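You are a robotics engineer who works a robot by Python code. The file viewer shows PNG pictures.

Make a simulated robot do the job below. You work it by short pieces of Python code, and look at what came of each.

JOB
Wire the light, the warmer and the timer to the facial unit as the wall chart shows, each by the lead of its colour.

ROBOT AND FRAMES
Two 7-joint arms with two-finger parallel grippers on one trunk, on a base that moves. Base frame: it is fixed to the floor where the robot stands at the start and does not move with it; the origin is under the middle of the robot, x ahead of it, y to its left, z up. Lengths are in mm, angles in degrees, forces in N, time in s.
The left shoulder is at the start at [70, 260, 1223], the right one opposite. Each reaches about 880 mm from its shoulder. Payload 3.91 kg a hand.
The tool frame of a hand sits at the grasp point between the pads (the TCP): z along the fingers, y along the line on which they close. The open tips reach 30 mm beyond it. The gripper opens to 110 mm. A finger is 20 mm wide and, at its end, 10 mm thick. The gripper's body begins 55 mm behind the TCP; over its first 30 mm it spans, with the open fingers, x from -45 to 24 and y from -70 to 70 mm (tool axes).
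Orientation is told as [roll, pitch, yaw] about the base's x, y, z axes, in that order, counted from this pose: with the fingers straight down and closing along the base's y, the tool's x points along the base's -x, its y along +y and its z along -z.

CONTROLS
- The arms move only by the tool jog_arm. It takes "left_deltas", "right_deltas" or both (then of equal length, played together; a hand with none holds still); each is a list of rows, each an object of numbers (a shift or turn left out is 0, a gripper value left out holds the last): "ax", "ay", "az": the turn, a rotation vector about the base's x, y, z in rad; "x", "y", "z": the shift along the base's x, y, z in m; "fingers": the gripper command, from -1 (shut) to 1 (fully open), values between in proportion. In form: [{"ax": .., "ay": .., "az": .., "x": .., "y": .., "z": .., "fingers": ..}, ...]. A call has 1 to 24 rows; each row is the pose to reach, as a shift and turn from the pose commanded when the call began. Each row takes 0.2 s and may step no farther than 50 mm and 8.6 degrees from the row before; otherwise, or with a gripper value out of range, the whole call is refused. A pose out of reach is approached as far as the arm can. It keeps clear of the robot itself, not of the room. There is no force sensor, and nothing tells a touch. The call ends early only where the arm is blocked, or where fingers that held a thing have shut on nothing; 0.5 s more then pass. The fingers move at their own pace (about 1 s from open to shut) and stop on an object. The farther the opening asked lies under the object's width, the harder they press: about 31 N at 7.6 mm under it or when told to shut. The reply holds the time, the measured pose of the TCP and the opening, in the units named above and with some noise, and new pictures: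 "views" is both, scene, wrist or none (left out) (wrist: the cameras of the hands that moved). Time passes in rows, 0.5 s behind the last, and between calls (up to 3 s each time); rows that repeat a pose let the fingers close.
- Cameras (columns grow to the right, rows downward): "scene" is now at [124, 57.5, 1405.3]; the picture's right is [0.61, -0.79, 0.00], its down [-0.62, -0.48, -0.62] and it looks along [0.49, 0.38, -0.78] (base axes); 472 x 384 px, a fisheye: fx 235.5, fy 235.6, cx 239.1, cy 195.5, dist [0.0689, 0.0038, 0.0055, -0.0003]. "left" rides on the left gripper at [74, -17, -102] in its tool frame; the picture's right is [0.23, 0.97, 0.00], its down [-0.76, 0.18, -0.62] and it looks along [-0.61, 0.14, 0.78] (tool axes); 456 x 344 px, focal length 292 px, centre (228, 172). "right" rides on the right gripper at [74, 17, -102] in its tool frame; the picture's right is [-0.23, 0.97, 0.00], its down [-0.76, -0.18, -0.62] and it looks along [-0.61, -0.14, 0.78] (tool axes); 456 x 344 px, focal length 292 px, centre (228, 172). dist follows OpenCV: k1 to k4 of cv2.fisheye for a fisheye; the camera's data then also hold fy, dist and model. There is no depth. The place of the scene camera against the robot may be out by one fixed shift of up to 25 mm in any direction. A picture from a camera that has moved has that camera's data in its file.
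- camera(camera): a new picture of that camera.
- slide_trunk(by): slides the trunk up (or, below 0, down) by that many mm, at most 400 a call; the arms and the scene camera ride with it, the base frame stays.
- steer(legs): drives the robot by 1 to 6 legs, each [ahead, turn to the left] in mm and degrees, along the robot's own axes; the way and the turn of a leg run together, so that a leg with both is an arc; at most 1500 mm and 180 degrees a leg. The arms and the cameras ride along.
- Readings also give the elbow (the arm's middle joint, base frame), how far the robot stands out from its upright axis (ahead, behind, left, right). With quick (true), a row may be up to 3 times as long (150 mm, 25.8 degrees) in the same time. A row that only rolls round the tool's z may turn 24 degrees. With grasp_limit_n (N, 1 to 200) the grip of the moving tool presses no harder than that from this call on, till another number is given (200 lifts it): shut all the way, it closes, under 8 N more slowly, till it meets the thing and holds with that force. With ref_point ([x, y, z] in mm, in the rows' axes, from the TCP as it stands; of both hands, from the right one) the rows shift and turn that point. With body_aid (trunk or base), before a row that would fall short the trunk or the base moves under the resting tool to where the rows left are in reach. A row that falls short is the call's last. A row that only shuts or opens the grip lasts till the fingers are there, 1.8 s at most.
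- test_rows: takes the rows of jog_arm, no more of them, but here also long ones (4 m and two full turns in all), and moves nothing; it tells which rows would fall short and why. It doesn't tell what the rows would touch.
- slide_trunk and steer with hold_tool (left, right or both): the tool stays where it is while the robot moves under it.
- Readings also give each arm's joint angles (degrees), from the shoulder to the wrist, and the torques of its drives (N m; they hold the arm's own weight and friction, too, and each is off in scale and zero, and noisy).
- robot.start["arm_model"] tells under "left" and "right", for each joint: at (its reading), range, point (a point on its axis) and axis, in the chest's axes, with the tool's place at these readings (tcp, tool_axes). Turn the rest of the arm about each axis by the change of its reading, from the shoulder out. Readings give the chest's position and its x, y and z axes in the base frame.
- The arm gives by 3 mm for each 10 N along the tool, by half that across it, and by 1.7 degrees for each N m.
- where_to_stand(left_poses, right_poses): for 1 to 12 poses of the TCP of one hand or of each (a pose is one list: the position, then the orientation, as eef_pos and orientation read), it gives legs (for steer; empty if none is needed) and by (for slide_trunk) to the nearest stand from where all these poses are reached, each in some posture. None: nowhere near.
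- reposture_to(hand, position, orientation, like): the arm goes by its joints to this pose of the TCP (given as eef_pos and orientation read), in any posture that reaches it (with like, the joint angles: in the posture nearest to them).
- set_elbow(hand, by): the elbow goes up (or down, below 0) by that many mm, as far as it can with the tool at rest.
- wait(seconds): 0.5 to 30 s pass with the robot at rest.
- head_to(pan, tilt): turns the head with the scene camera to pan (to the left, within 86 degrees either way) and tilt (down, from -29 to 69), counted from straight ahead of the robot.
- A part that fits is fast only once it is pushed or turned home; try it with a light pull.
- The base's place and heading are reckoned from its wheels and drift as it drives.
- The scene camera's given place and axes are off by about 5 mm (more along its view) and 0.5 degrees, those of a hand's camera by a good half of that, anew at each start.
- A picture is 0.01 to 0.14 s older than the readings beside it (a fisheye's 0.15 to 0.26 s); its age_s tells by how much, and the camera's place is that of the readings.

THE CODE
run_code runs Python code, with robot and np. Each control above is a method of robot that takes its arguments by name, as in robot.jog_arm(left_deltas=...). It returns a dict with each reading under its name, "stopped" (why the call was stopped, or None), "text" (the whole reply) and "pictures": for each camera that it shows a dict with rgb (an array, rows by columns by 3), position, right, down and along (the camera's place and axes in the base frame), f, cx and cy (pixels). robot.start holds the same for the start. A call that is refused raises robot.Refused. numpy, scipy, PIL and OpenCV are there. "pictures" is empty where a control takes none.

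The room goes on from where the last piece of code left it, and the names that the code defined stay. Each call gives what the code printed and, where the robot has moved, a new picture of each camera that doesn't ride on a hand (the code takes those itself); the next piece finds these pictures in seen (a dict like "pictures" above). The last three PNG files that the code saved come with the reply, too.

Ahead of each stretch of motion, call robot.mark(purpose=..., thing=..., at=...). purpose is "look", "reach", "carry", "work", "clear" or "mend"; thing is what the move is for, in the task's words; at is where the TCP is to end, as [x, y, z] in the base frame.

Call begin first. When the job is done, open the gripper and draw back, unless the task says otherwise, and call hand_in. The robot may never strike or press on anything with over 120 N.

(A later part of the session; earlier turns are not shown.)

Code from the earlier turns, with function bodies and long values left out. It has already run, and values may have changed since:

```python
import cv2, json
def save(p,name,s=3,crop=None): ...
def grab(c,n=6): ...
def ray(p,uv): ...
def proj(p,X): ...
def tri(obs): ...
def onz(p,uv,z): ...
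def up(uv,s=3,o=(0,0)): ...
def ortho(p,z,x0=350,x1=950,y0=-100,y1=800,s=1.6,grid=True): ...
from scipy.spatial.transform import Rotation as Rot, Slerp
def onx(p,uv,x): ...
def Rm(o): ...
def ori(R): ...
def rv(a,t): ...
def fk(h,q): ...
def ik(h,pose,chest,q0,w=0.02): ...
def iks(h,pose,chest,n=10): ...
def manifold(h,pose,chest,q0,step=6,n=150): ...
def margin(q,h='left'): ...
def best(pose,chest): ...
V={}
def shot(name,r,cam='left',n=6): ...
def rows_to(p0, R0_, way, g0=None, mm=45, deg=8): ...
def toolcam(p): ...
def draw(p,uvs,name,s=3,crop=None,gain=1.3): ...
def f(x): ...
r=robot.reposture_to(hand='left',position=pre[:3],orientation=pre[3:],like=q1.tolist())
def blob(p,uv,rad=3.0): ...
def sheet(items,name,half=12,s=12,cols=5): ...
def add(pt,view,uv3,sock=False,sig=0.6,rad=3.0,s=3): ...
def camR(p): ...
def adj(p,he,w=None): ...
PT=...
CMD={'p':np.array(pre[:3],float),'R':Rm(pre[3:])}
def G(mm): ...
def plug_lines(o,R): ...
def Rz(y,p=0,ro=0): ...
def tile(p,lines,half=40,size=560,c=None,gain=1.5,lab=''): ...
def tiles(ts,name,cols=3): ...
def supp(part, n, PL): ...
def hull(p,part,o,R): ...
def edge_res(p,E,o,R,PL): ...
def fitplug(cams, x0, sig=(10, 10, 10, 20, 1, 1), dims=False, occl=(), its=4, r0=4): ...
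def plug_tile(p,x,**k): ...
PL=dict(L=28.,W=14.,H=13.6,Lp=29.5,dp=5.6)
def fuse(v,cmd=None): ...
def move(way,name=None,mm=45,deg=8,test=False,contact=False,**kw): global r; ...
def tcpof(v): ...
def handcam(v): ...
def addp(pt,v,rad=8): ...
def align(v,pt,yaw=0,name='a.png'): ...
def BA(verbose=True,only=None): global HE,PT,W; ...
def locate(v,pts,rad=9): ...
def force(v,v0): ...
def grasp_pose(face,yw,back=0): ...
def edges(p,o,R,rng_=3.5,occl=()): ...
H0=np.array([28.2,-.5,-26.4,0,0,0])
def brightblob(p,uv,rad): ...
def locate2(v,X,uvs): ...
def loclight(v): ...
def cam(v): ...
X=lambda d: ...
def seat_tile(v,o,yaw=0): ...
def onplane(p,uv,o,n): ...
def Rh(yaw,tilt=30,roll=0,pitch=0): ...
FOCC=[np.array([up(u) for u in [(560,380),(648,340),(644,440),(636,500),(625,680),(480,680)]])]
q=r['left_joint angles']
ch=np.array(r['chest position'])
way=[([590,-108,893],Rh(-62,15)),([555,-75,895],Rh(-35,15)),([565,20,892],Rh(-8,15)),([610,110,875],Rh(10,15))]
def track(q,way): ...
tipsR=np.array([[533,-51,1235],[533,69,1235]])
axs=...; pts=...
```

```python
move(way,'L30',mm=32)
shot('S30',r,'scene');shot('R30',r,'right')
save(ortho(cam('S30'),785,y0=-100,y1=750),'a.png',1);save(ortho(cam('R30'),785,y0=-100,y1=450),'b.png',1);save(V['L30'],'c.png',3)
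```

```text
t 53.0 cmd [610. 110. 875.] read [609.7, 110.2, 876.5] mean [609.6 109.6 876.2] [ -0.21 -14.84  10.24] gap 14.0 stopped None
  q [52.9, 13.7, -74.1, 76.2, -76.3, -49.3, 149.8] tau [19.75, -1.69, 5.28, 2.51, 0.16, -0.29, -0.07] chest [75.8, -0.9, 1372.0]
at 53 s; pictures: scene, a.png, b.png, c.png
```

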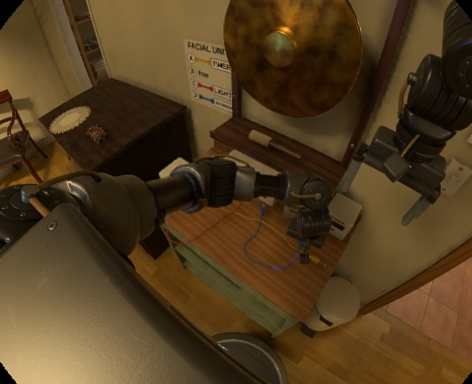

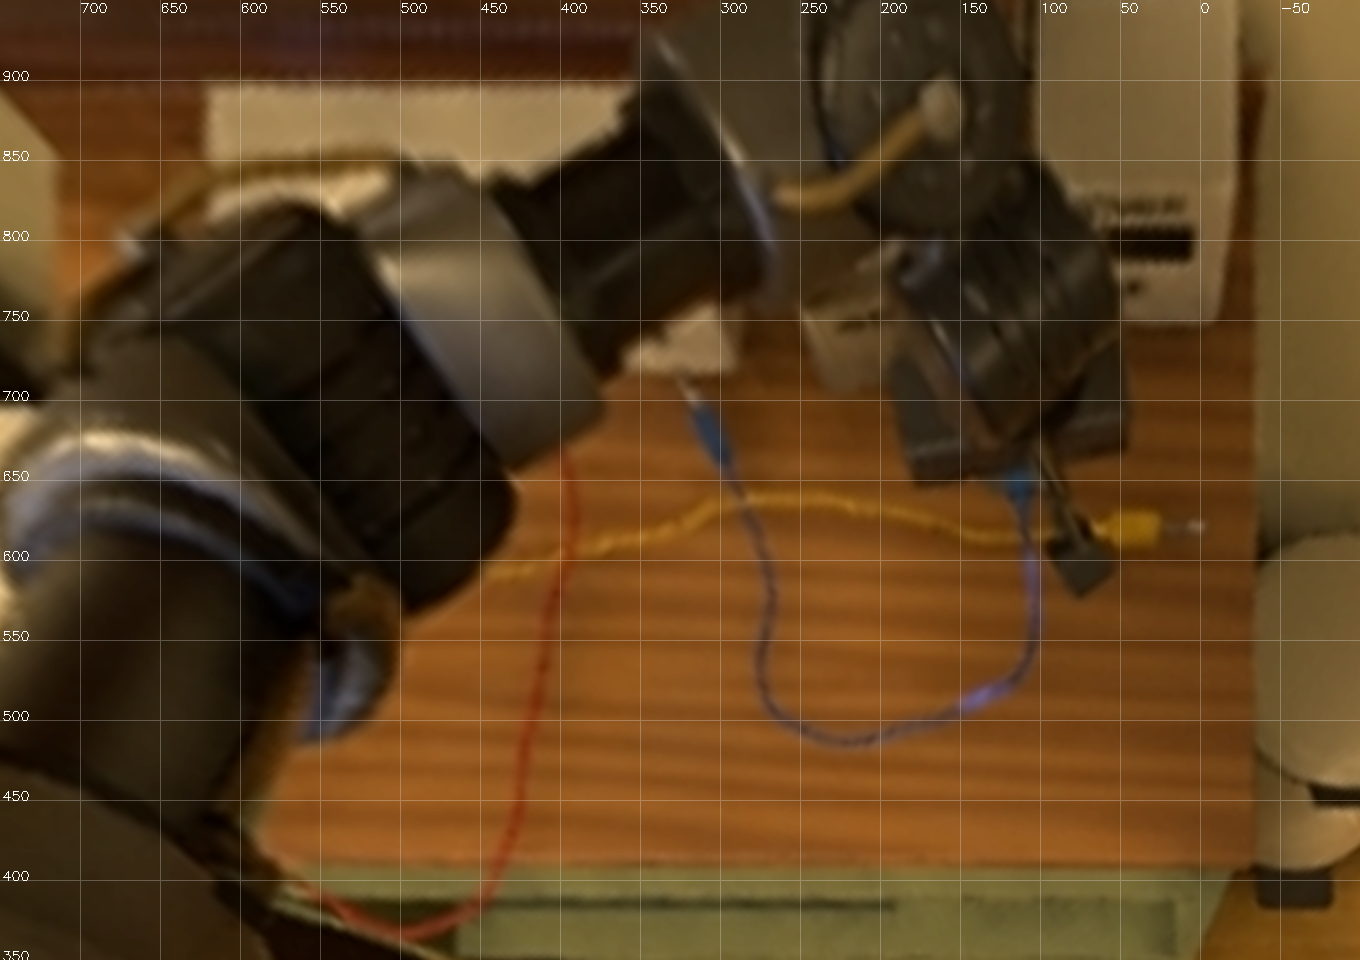

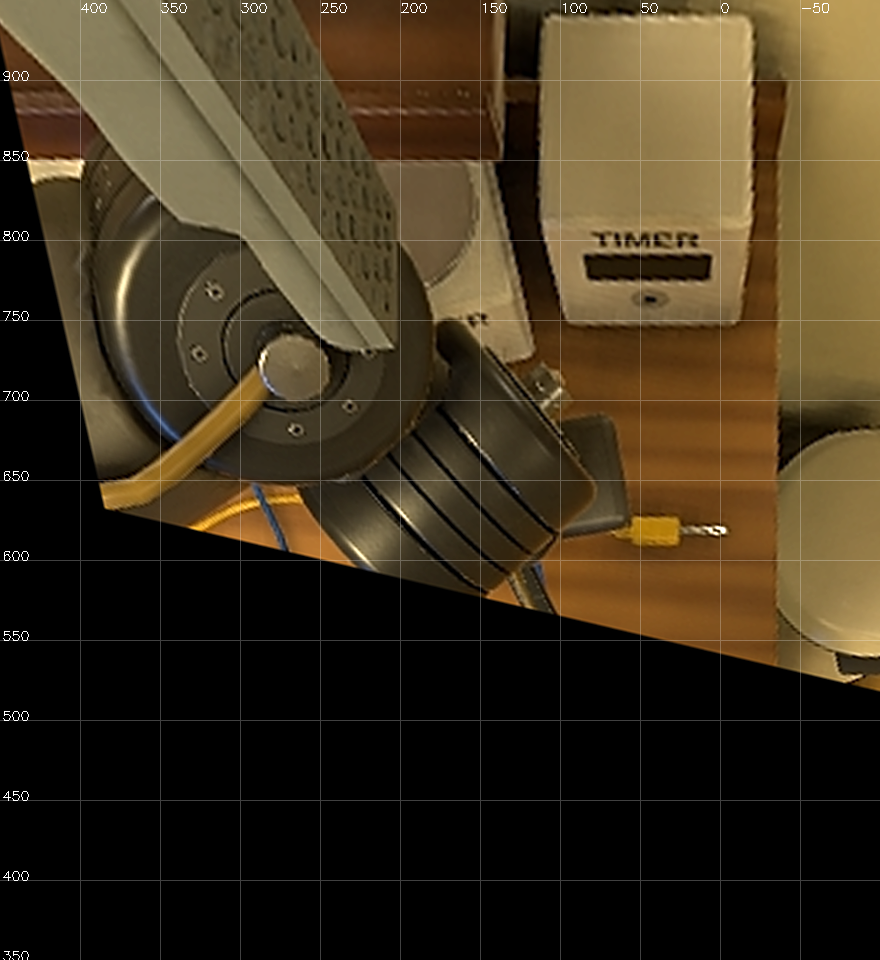

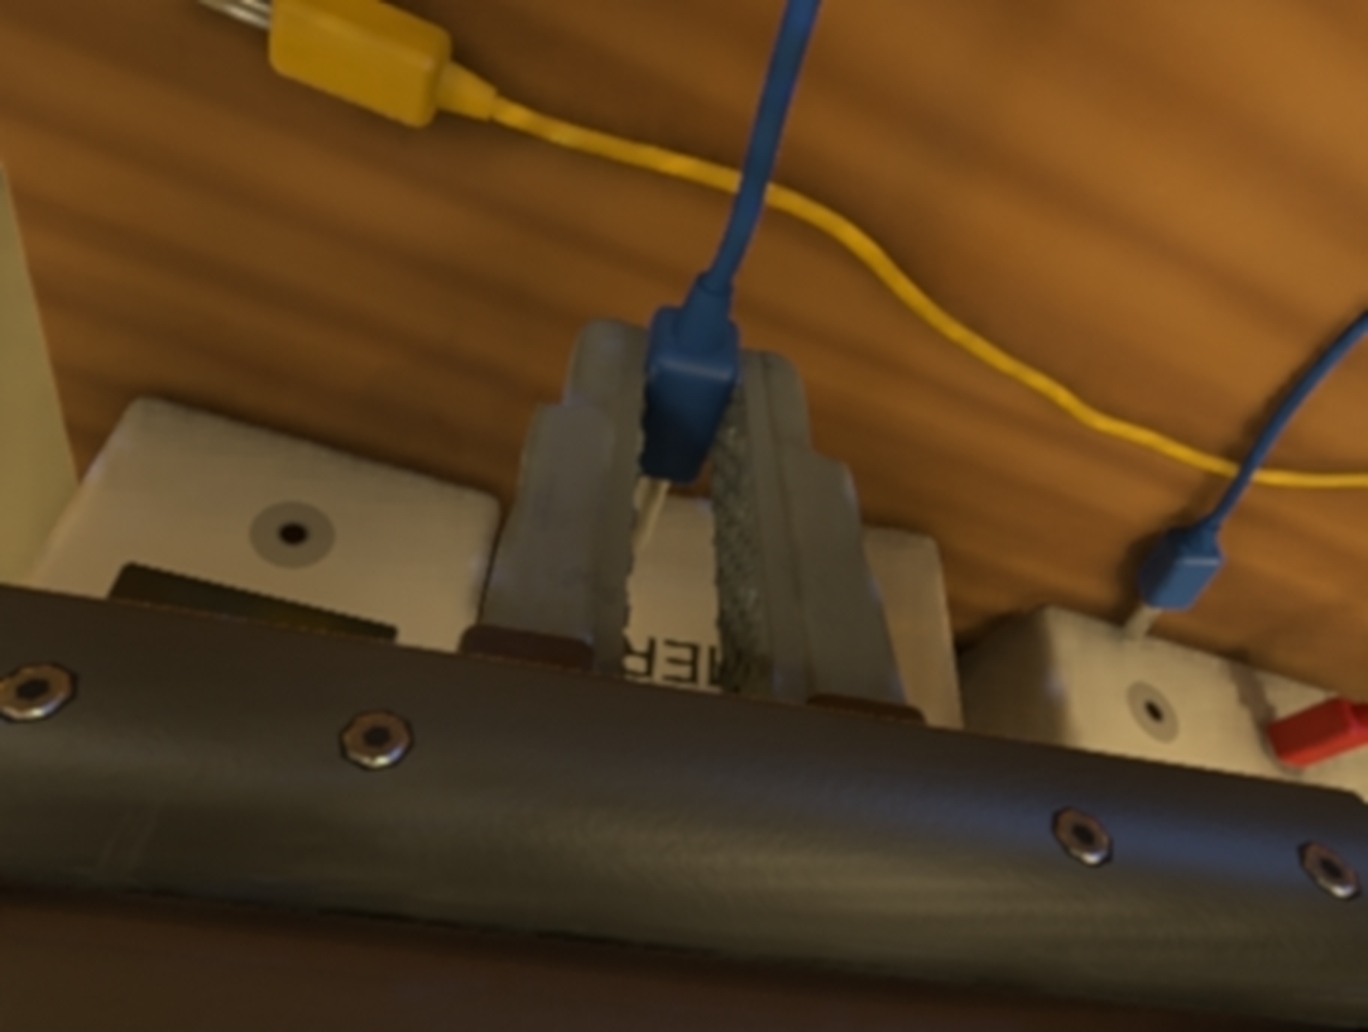

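```python
for v,u1,u2 in [('L26',(1040,12),(922,352)),('L27',(1150,8),(965,455)),('L28',(1168,6),(972,462)),('L9',(585,195),(215,195))]:
    a=onz(cam(v),up(u2),782);b=onz(cam(v),up(u1),782);print(v,a,b,'yaw',np.degrees(np.arctan2(a[0]-b[0],b[1]-a[1])).round(1))
wa=tri([(cam('L9'),up((490,402))),(cam('L26'),up((1218,168))),(cam('L8'),up((1001,620)))]);print(wa,np.degrees(np.arctan2(PT['warmer'][0]-wa[0][0],wa[0][1]-PT['warmer'][1])))
YW=13.0
HAND=fitplug([handcam(v) for v in ['L28','L29','L30']],[22.3,-.4,-27,0,0,0],sig=(1.5,1,.25,.5,.5,1),occl=FOCC,r0=3)
def ins_pose(pt,yaw,d,tilt):
    # d: pin tip depth (negative in front)
    return PT[pt]+Rz(yaw)@(np.array([d-PL['Lp'],0,0])-HAND[:3]),Rh(yaw,tilt)
p1=ins_pose('warmer',YW,-30,15);p2=ins_pose('warmer',YW,-13,15)
move([(p1[0]+[0,-3,6],p1[1],None,28),(p2[0],p2[1],None,10)],'L31')
align('L31','warmer',YW);save(V['L31'],'b.png',3)
```

```text
L26 [726.4 130.3 782. ] [709.2 203.1 782. ] yaw 13.3
L27 [725.8 131.6 782. ] [707.3 210.  782. ] yaw 13.3
L28 [725.7 132.2 782. ] [707.  211.7 782. ] yaw 13.2
L9 [729.5 122.8 782. ] [704.1 228.4 782. ] yaw 13.5
(array([706.5, 215.3, 845.6]), [0.3, 0.2, 0.1]) 11.871668722787106
plug [ 22.19  -0.45 -27.15  -0.27   0.18   0.42] n [141, 126, 128] rms 0.67 sd [0.28 0.09 0.22 0.2  0.44 0.5 ] 
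t 54.3 cmd [651.7 161.6 842.4] read [652.9, 162.2, 843.1] mean [652.9 162.1 842.7] [  0.14 -14.71  12.88] gap 14.0 stopped None
  q [52.9, 16.6, -75.0, 64.7, -63.1, -43.7, 134.2] tau [21.18, -0.78, 5.41, 2.01, 0.44, -0.23, -0.14] chest [75.9, -1.1, 1372.0]
tcp [652.5 161.9 842.6] tip-socket [-12.26   0.04  -0.17] face-socket [-41.76   0.22   0.07]
at 54 s; pictures: scene, a.png, b.png
```

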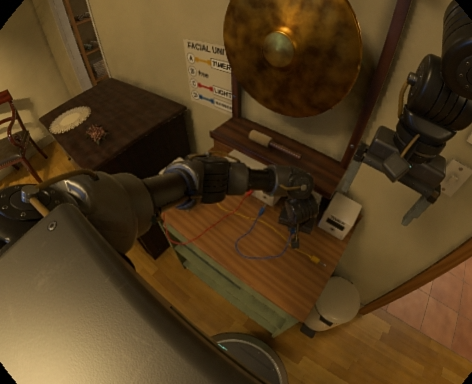

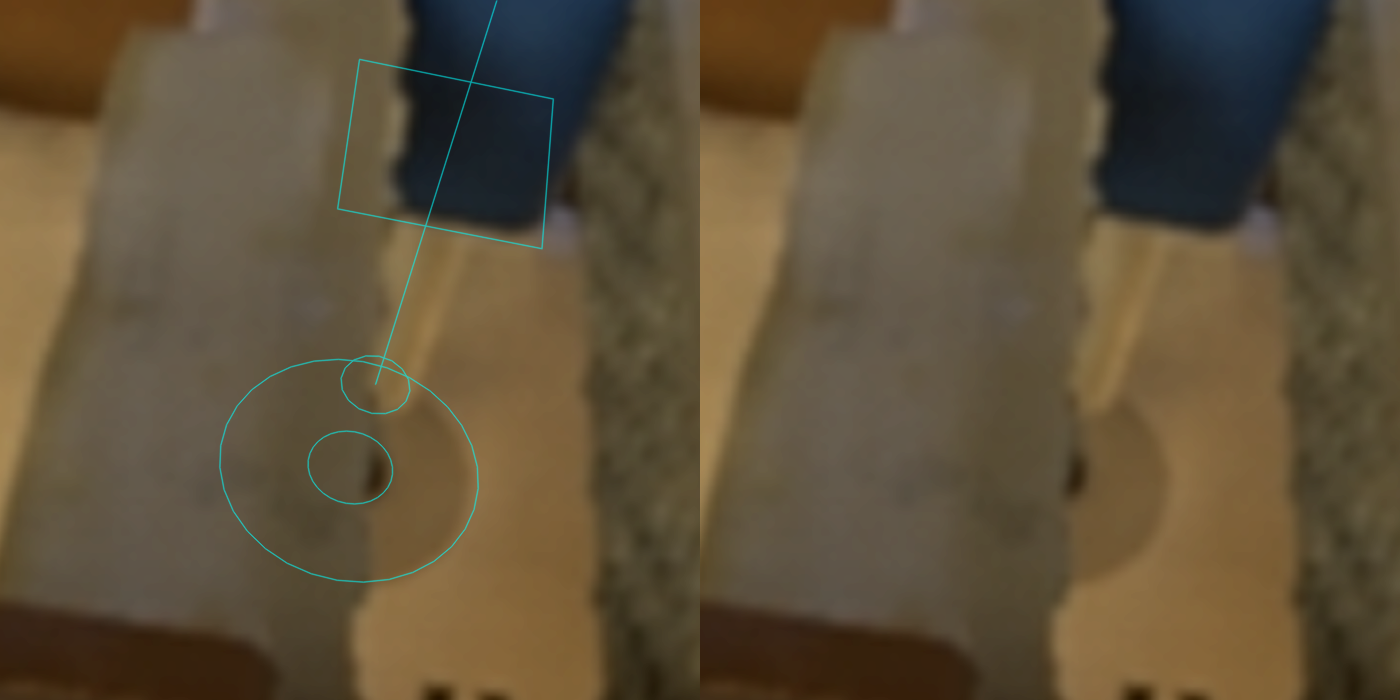

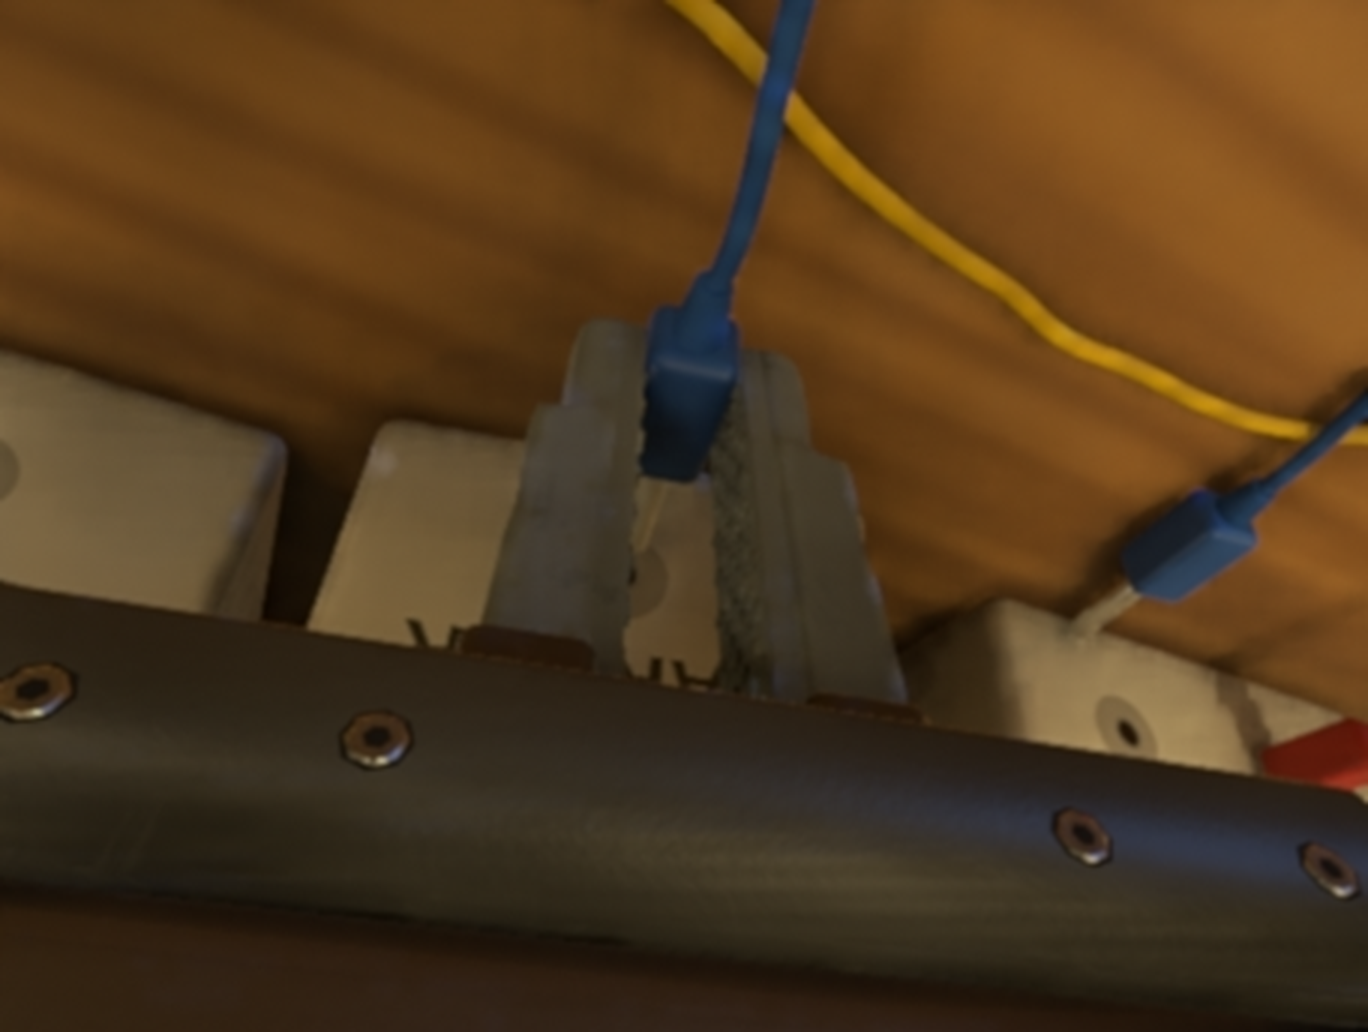

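```python
off=Rz(YW)@[0,-0.7,0.1];YW=13.2
def ip(pt,yaw,d,tilt,step): 
    p,R=ins_pose(pt,yaw,d,tilt);return (p+off,R,None,step)
robot.mark(purpose='work',thing="blue plug into the warmer's socket",at=ip('warmer',YW,29.5,15,0)[0].round().tolist())
move([ip('warmer',YW,-4,15,5),ip('warmer',YW,7.5,15,4)],'L32',contact=True)
align('L32','warmer',YW);save(V['L32'],'b.png',3);print(force('L32','L31'))
```

```text
t 55.8 cmd [671.9 165.3 842.5] read [671.5, 166.0, 842.4] mean [671.9 165.9 842.2] [  0.08 -14.91  12.96] gap 14.0 stopped None
  q [54.3, 15.1, -75.1, 59.1, -60.8, -41.4, 130.0] tau [21.15, -1.35, 4.71, 1.59, 0.5, 0.15, -0.14] chest [73.9, 0.3, 1372.5]
tcp [671.9 165.9 842.2] tip-socket [ 7.62 -0.48 -0.39] face-socket [-21.88  -0.23  -0.25]
[ 0.7 -1.1 -3.2]
at 56 s; pictures: scene, a.png, b.png
```

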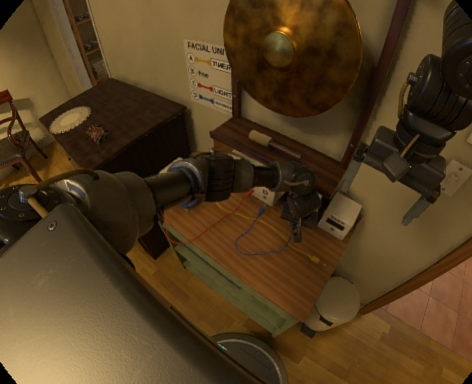

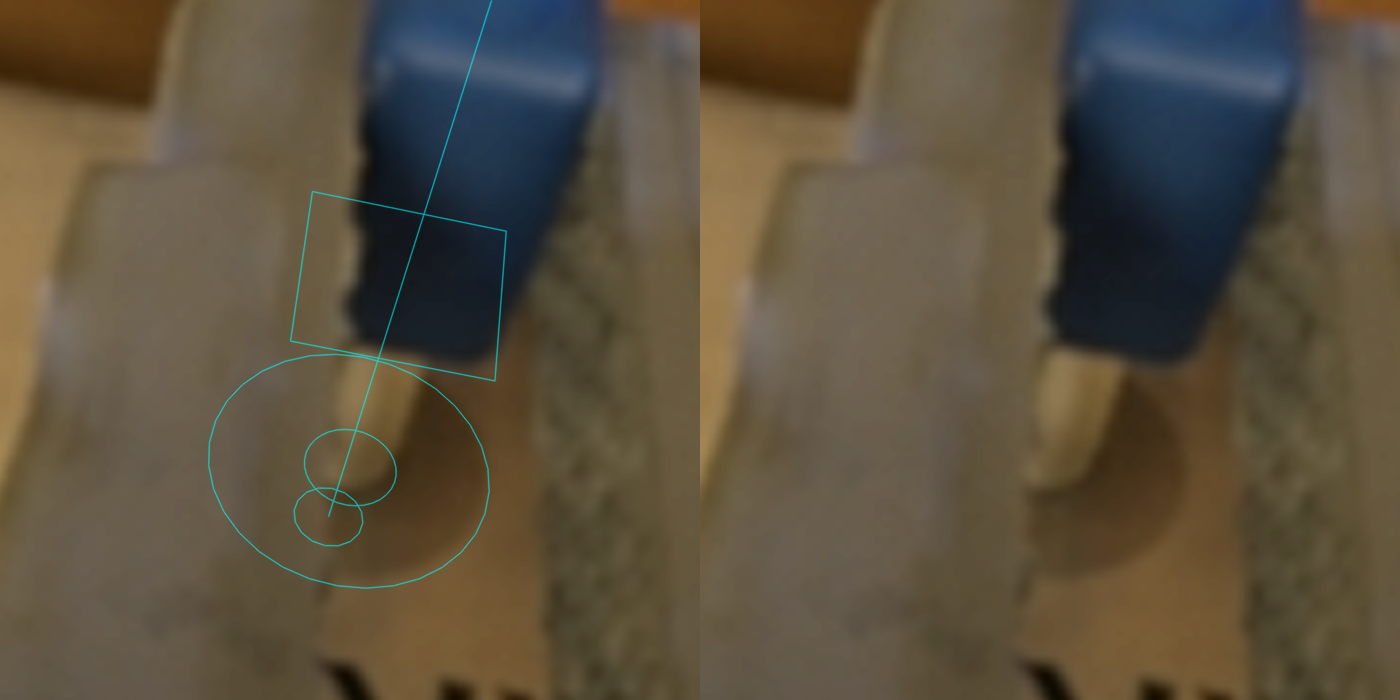

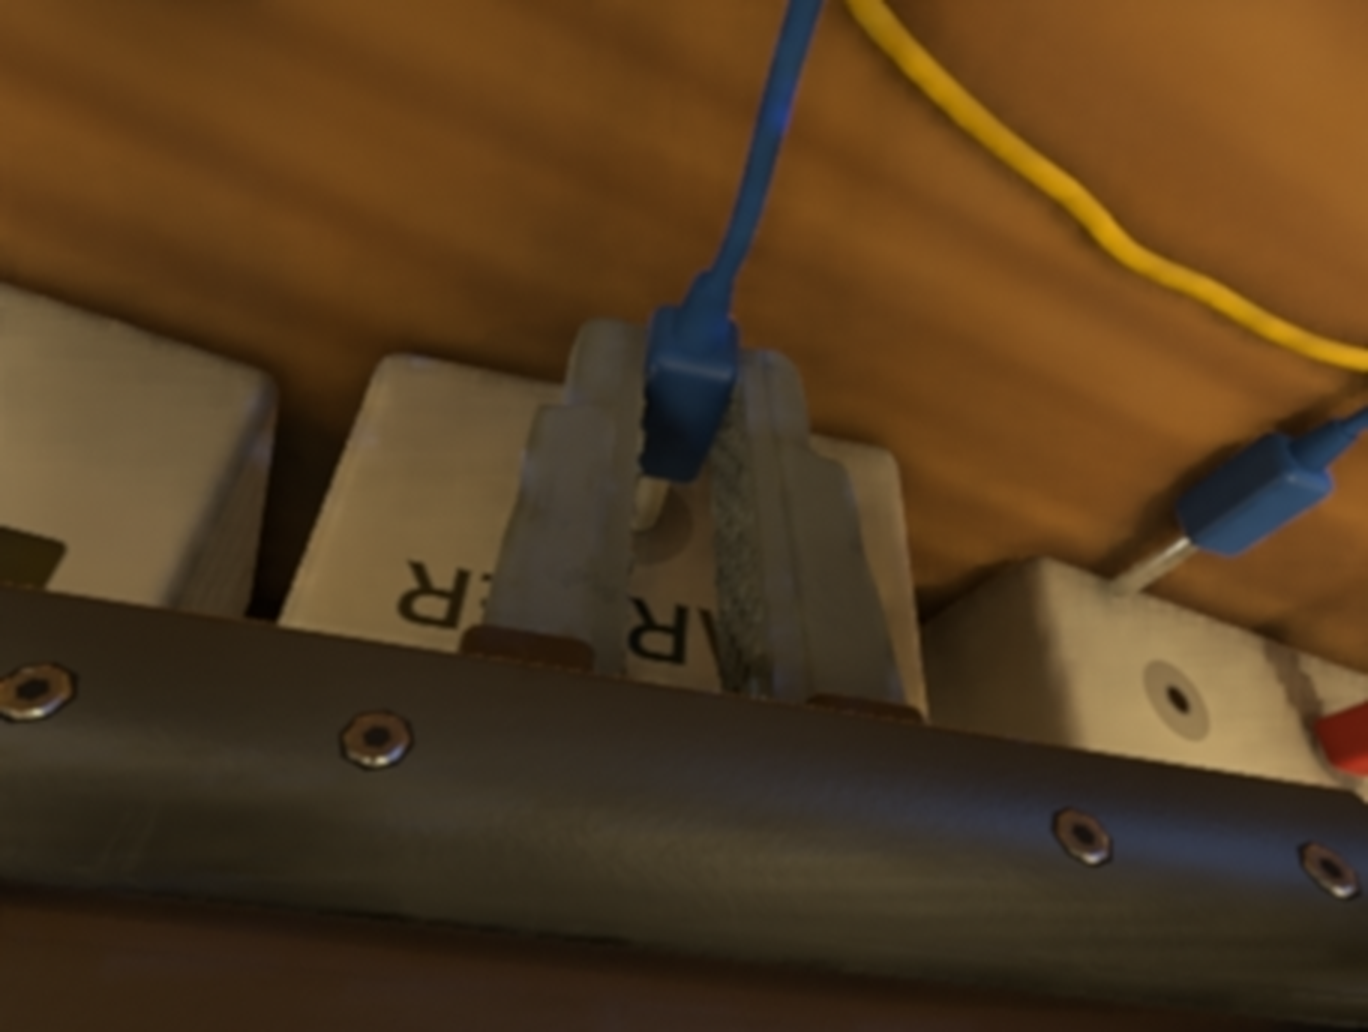

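```python
t,R,pts,axs=fk('left',r['left_joint angles']);print((pts[4:]+ch).round(0),axs[4],axs[5])
assert pts[4][0]+ch[0]+24+50<718 or pts[4][2]+ch[2]>1065
off=off+[0,0,0.3]
move([ip('warmer',YW,35,15,5)],'L33',contact=True)
align('L33','warmer',YW);save(V['L33'],'b.png',3);print(force('L33','L32'))
```

```text
[[ 632.  195. 1090.]
 [ 625.  153. 1025.]
 [ 638.  156.  972.]] [-0.49 -0.7   0.52] [-0.87  0.46 -0.2 ]
t 57.5 cmd [698.6 171.6 842.8] read [692.7, 171.1, 843.5] mean [692.6 171.1 843.4] [  0.18 -14.34  12.92] gap 14.0 stopped None
  q [56.7, 12.7, -76.7, 51.0, -58.8, -36.7, 125.8] tau [28.92, 2.38, 6.49, 1.12, 2.93, -1.43, -0.09] chest [73.4, -1.6, 1372.0]
t: 57.5
left_eef_pos: [692.7, 171.1, 843.5]
left_orientation: [0.2, -14.3, 12.9]
left_finger_gap: 14.0
left_joint angles: [56.7, 12.7, -76.7, 51.0, -58.8, -36.7, 125.8]
left_joint torques: [28.92, 2.38, 6.49, 1.12, 2.93, -1.43, -0.09]
left_elbow: [461.4, 310.4, 1173.7]
right_eef_pos: [528.4, 8.7, 1266.4]
right_orientation: [0.1, -0.1, 0.0]
right_finger_gap: 110.0
right_joint angles: [119.3, -0.3, -98.9, 97.0, -77.2, 28.0, -171.8]
right_joint torques: [21.44, 3.67, 5.54, -3.51, 0.05, 0.0, 0.04]
right_elbow: [478.8, -228.6, 1554.3]
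left joints allow a turn about the tool's z of: [340.0, -190.0]
trunk travel left (down, up): [-883.0, 57.0]
robot x, y, heading: [72.8, -0.0, -0.1]
stands out: [649.0, 284.0, 392.0, 323.0]
chest position: [73.4, -1.6, 1372.0]
chest axes: [[1.0, 0.0, 0.0022], [0.0, 1.0, 0.0004], [-0.0022, -0.0004, 1.0]]
head pan, tilt: [37.8, 51.5]
tcp [692.6 171.1 843.4] tip-socket [28.74 -0.09  0.26] face-socket [-0.76  0.17  0.69]
[10.9  2.7  3.3]
at 58 s; pictures: scene, a.png, b.png
```

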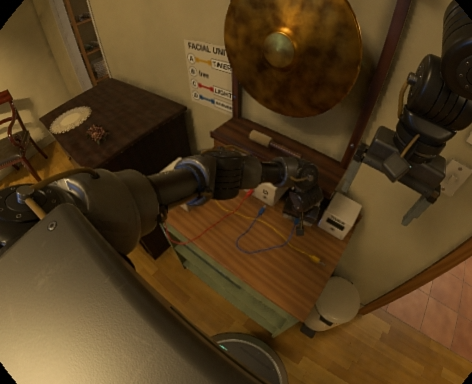

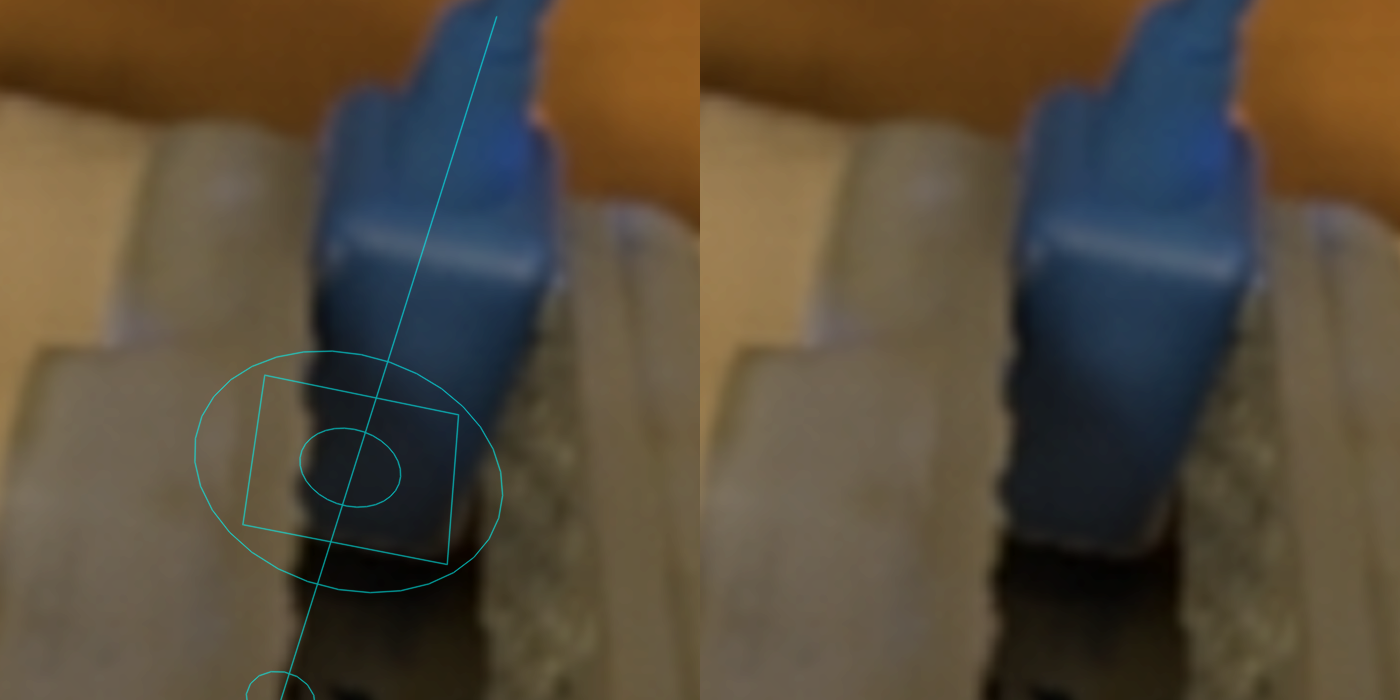

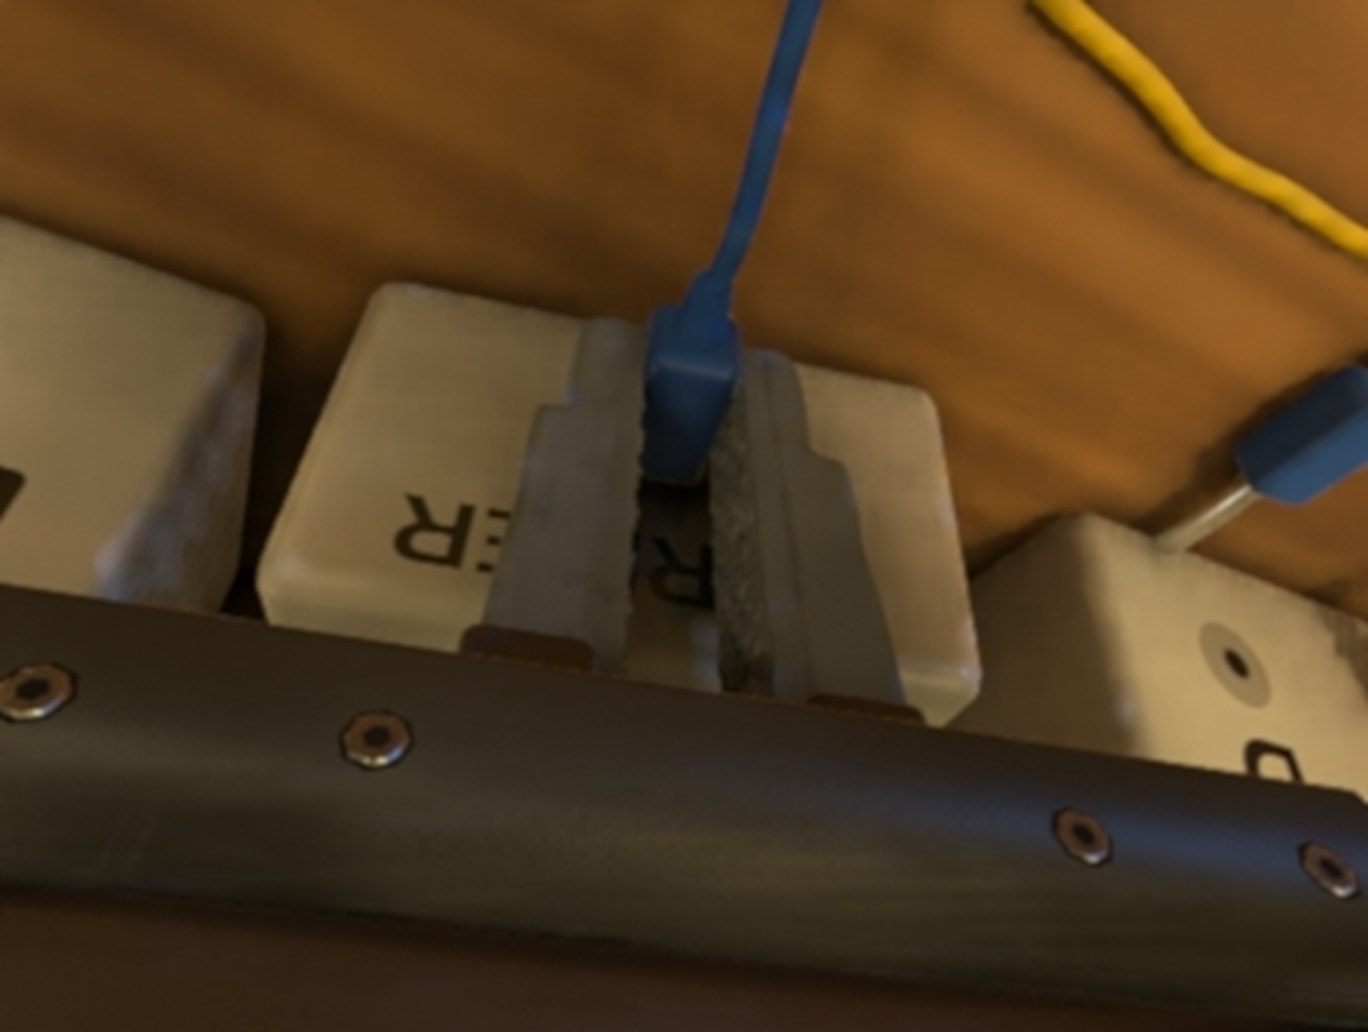

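```python
def shift(v0,v1,uv3,half=14):
    u,v=[int(round(a)) for a in up(uv3)];a=V[v0]['rgb'].mean(2).astype(np.float32);b=V[v1]['rgb'].mean(2).astype(np.float32)
    T=a[v-half:v+half,u-half:u+half];m=12;S=b[v-half-m:v+half+m,u-half-m:u+half+m]
    c=cv2.matchTemplate(cv2.resize(S,None,fx=8,fy=8,interpolation=cv2.INTER_CUBIC),cv2.resize(T,None,fx=8,fy=8,interpolation=cv2.INTER_CUBIC),cv2.TM_CCOEFF_NORMED)
    return np.array(cv2.minMaxLoc(c)[3])/8-m
off=off+[0,0.4,0]
move([ip('warmer',YW,24.3,15,5.5)],'L34',contact=True)
align('L34','warmer',YW);print(force('L34','L32'),'text shift px',shift('L33','L34',(435,532)),'plug shift',shift('L33','L34',(690,365),12))
```

```text
t 58.3 cmd [688.2 169.6 842.8] read [693.1, 171.2, 842.0] mean [693.3 170.7 842.2] [  0.01 -15.3   13.05] gap 14.0 stopped None
  q [56.1, 13.8, -76.6, 54.2, -58.5, -38.6, 127.3] tau [18.62, -1.57, 4.08, 2.61, -0.94, 0.57, -0.05] chest [77.1, -1.2, 1372.4]
tcp [693.3 170.7 842.2] tip-socket [29.77 -0.63 -0.03] face-socket [ 0.27 -0.41 -0.09]
[-7.7  0.2  3.8] text shift px [0.   0.62] plug shift [-0.12  0.  ]
at 58 s; pictures: scene, a.png
```

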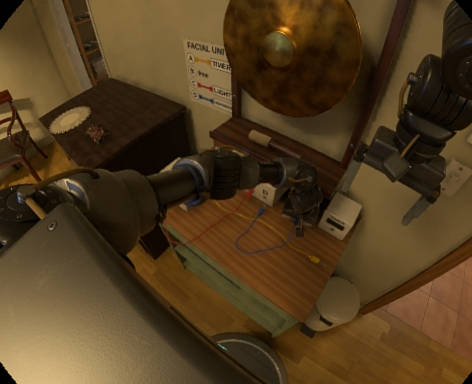

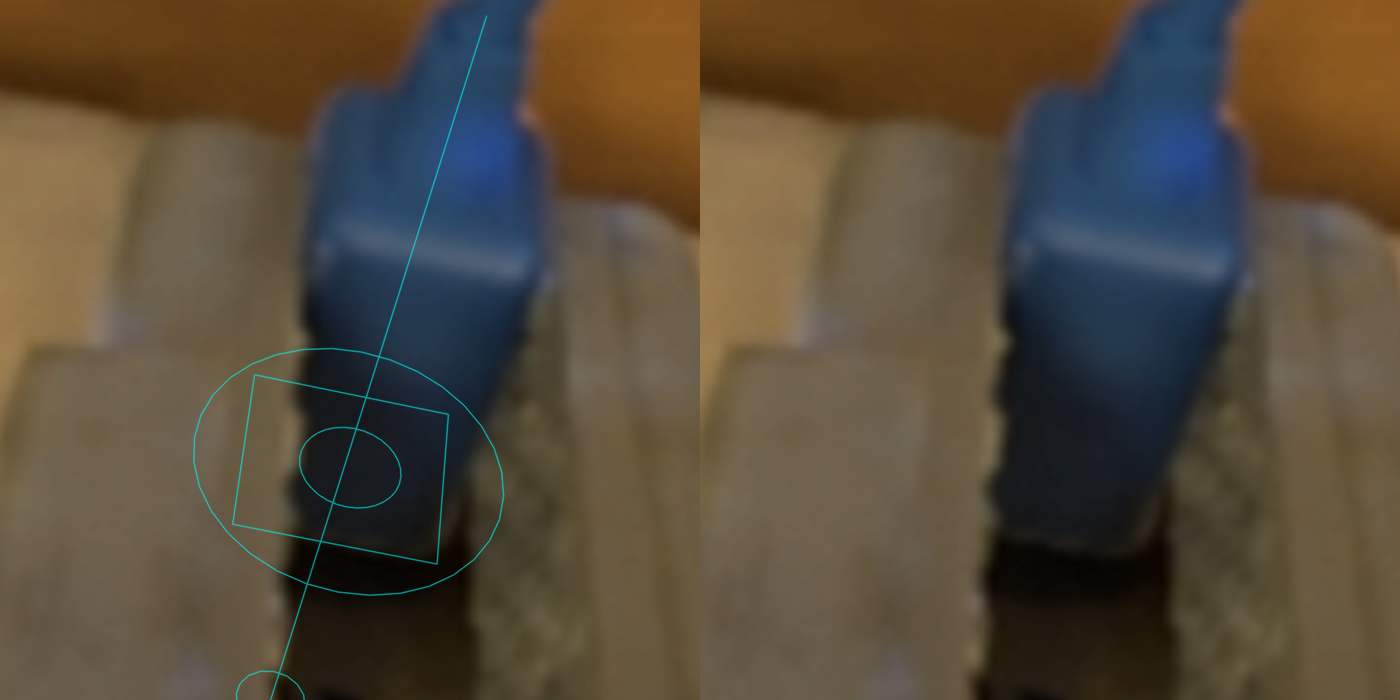

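```python
locate('L34','D',7)
tp=onz(cam('L34'),up((1156,547)),787.2);fc=onz(cam('L34'),up((1268,478)),787.2);y0=np.degrees(np.arctan2(*(tp-fc)[1::-1]));print(tp,fc,y0)
x4=fitplug([cam('L34')],[*(tp-Rz(y0)@[29.5,0,0]),y0,0,0],sig=(10,10,.1,10,1,3),r0=6,its=5)
g=np.array([692.2,170.7,842.7]);Rw=CMD['R']
robot.mark(purpose='clear',thing="blue plug in the warmer's socket",at=[674,167,874])
move([(g,Rw,G(32)),(g,Rw,G(34)),(g+Rz(YW)@[-19,0,31],Rh(YW,18),None,20)],'L35');save(V['L35'],'a.png',3)
gp=grasp_pose(x4[:3],x4[3],55)
robot.mark(purpose='reach',thing='blue lead, other plug',at=grasp_pose(x4[:3],x4[3])[0].round().tolist())
move([([645,235,885],Rh(11,25)),gp],'L36',mm=32);save(V['L36'],'b.png',3)
locate('L36','BD',7)
x4=fitplug([cam('L36')],[*x4[:2],787.2,x4[3],0,0],sig=(10,10,.1,10,1,5),r0=7,its=6)
xw=fitplug([cam('L35')],[*PT['warmer'],YW,0,0],sig=(5,1,.1,1,.3,1),r0=3)
tiles([plug_tile(cam('L36'),x4,half=45),plug_tile(cam('L35'),xw,half=45)],'c.png',2)
```

```text
locate [-0.67  0.43  0.05  0.    0.    0.  ] res [ 0. -0.]
[717.  311.2 787.2] [685.9 310.3 787.2] 1.6576145951097039
plug [686.62 310.38 787.19   6.04   0.06  -2.27] n [210] rms 0.42 sd [0.22 0.19 0.1  0.98 0.79 1.51] 
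t 59.7 cmd [673.7 166.4 873.7] read [672.6, 166.5, 874.8] mean [672.5 166.4 874.4] [ -0.33 -17.92  13.15] gap 33.8 stopped None
  q [55.4, 17.7, -74.0, 67.6, -65.1, -45.4, 136.3] tau [21.86, -0.51, 5.75, 2.04, 0.41, -0.11, -0.14] chest [75.6, -1.0, 1373.1]
t 61.6 cmd [631.4 304.5 861.1] read [631.6, 306.2, 859.8] mean [631.9 306.6 860.3] [ -0.06 -30.02   6.06] gap 33.8 stopped None
  q [49.6, 42.8, -84.1, 90.0, -35.2, -46.5, 116.4] tau [17.16, 5.27, 6.86, 2.0, 0.89, -0.35, -0.09] chest [75.7, -1.2, 1373.6]
locate [ 0.18  0.01  0.04 -0.01 -0.    0.  ] res [ 0. -0. -0.  0.]
plug [685.85 310.05 787.2    3.76   0.49  -5.73] n [172] rms 0.49 sd [0.35 0.13 0.1  0.33 0.79 0.89] 
plug [714.55 175.69 815.26  13.34  -0.     1.47] n [160] rms 0.63 sd [0.29 0.12 0.1  0.34 0.3  0.65]
at 62 s; pictures: scene, a.png, b.png, c.png
```

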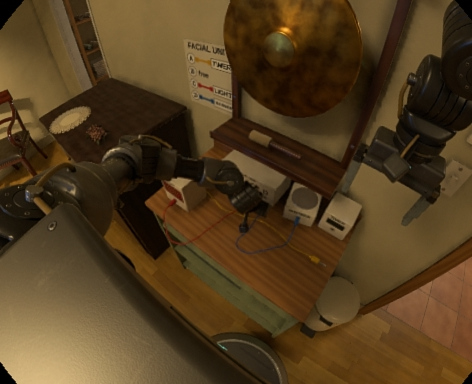

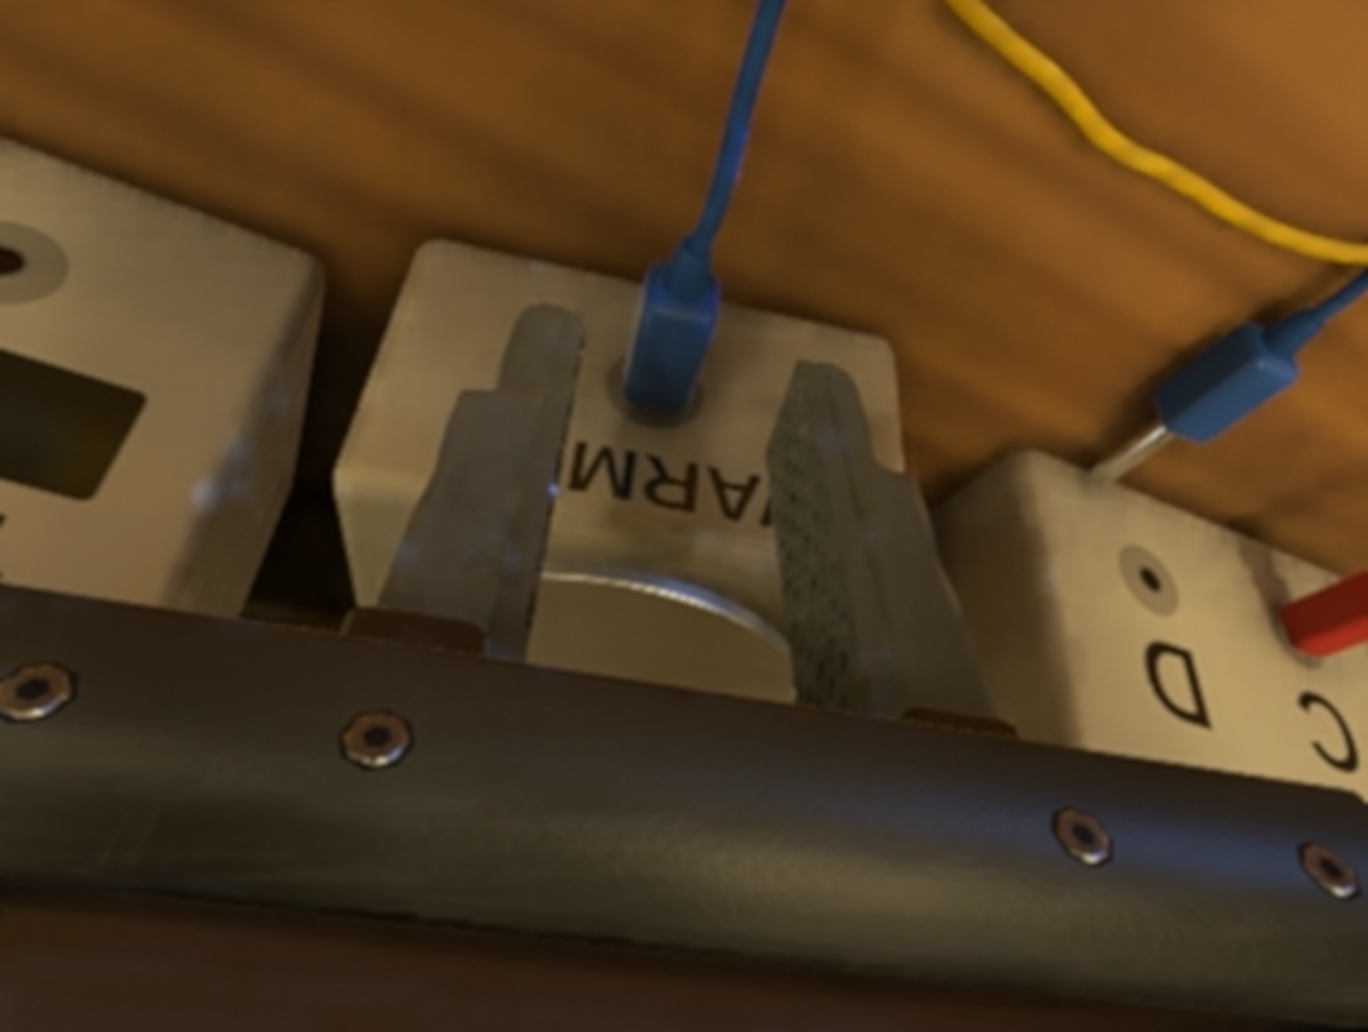

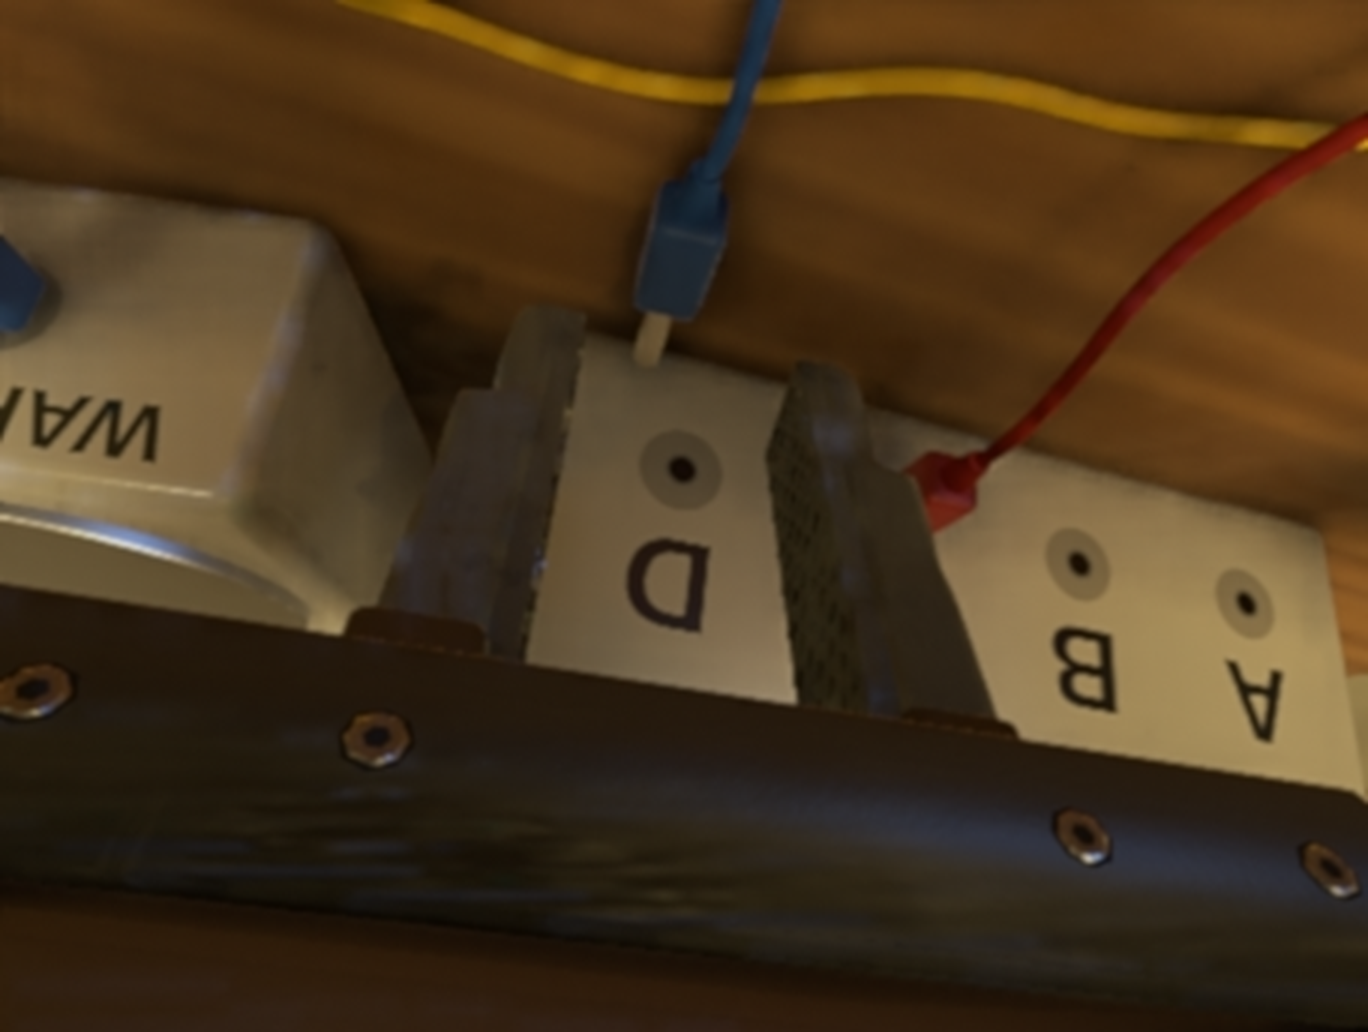

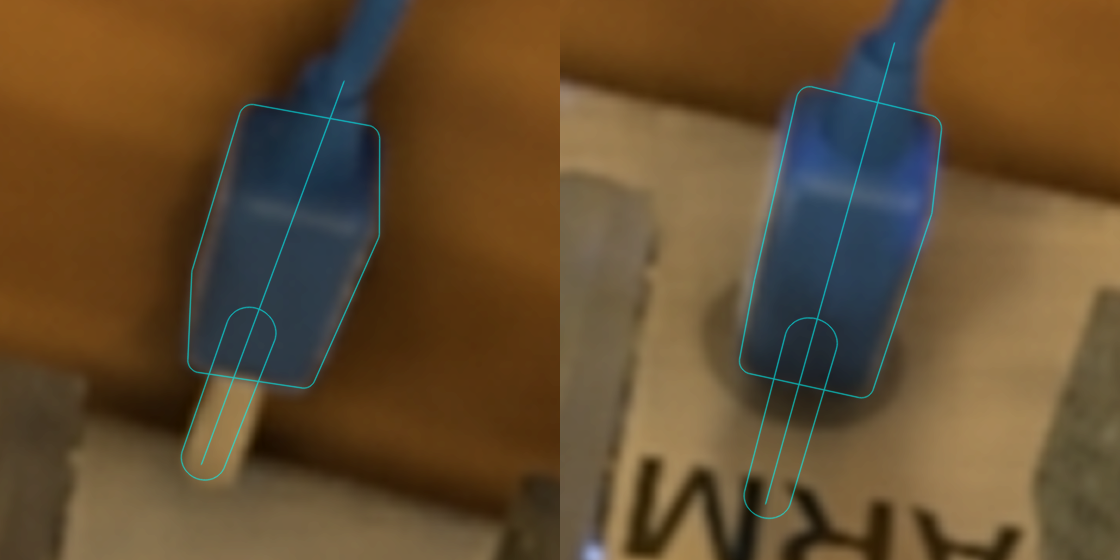

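```python
RT=Rm([0,-30,0]);PL['Lp']=30.
gp=grasp_pose([686.6,310.3,787.2],5.0)
move([(gp[0]-gp[1][:,2]*18,gp[1],G(30),20),(gp[0]+[0,0,1.0],gp[1],G(27),10)],'L37')
h=fitplug([handcam('L37')],[28,0,-27.3,0,0,0],sig=(5,5,.5,3,1,3),r0=5,its=5)
tiles([plug_tile(handcam('L37'),h,half=50),plug_tile(handcam('L37'),H0,half=50)],'b.png',2);save(V['L37'],'a.png',3)
```

```text
t 62.8 cmd [658.7 307.9 814.5] read [658.4, 308.8, 814.2] mean [659.1 308.5 814.1] [ -0.06 -29.91   5.07] gap 27.0 stopped None
  q [48.0, 37.4, -85.9, 75.9, -26.8, -39.1, 107.7] tau [17.78, 4.59, 6.04, 1.39, 1.05, -0.14, -0.11] chest [75.8, -1.0, 1373.6]
plug [ 25.6   -0.41 -26.77  -1.25   0.57  -4.22] n [187] rms 0.57 sd [0.61 0.12 0.31 0.33 0.64 0.77]
at 63 s; pictures: scene, b.png, a.png
```

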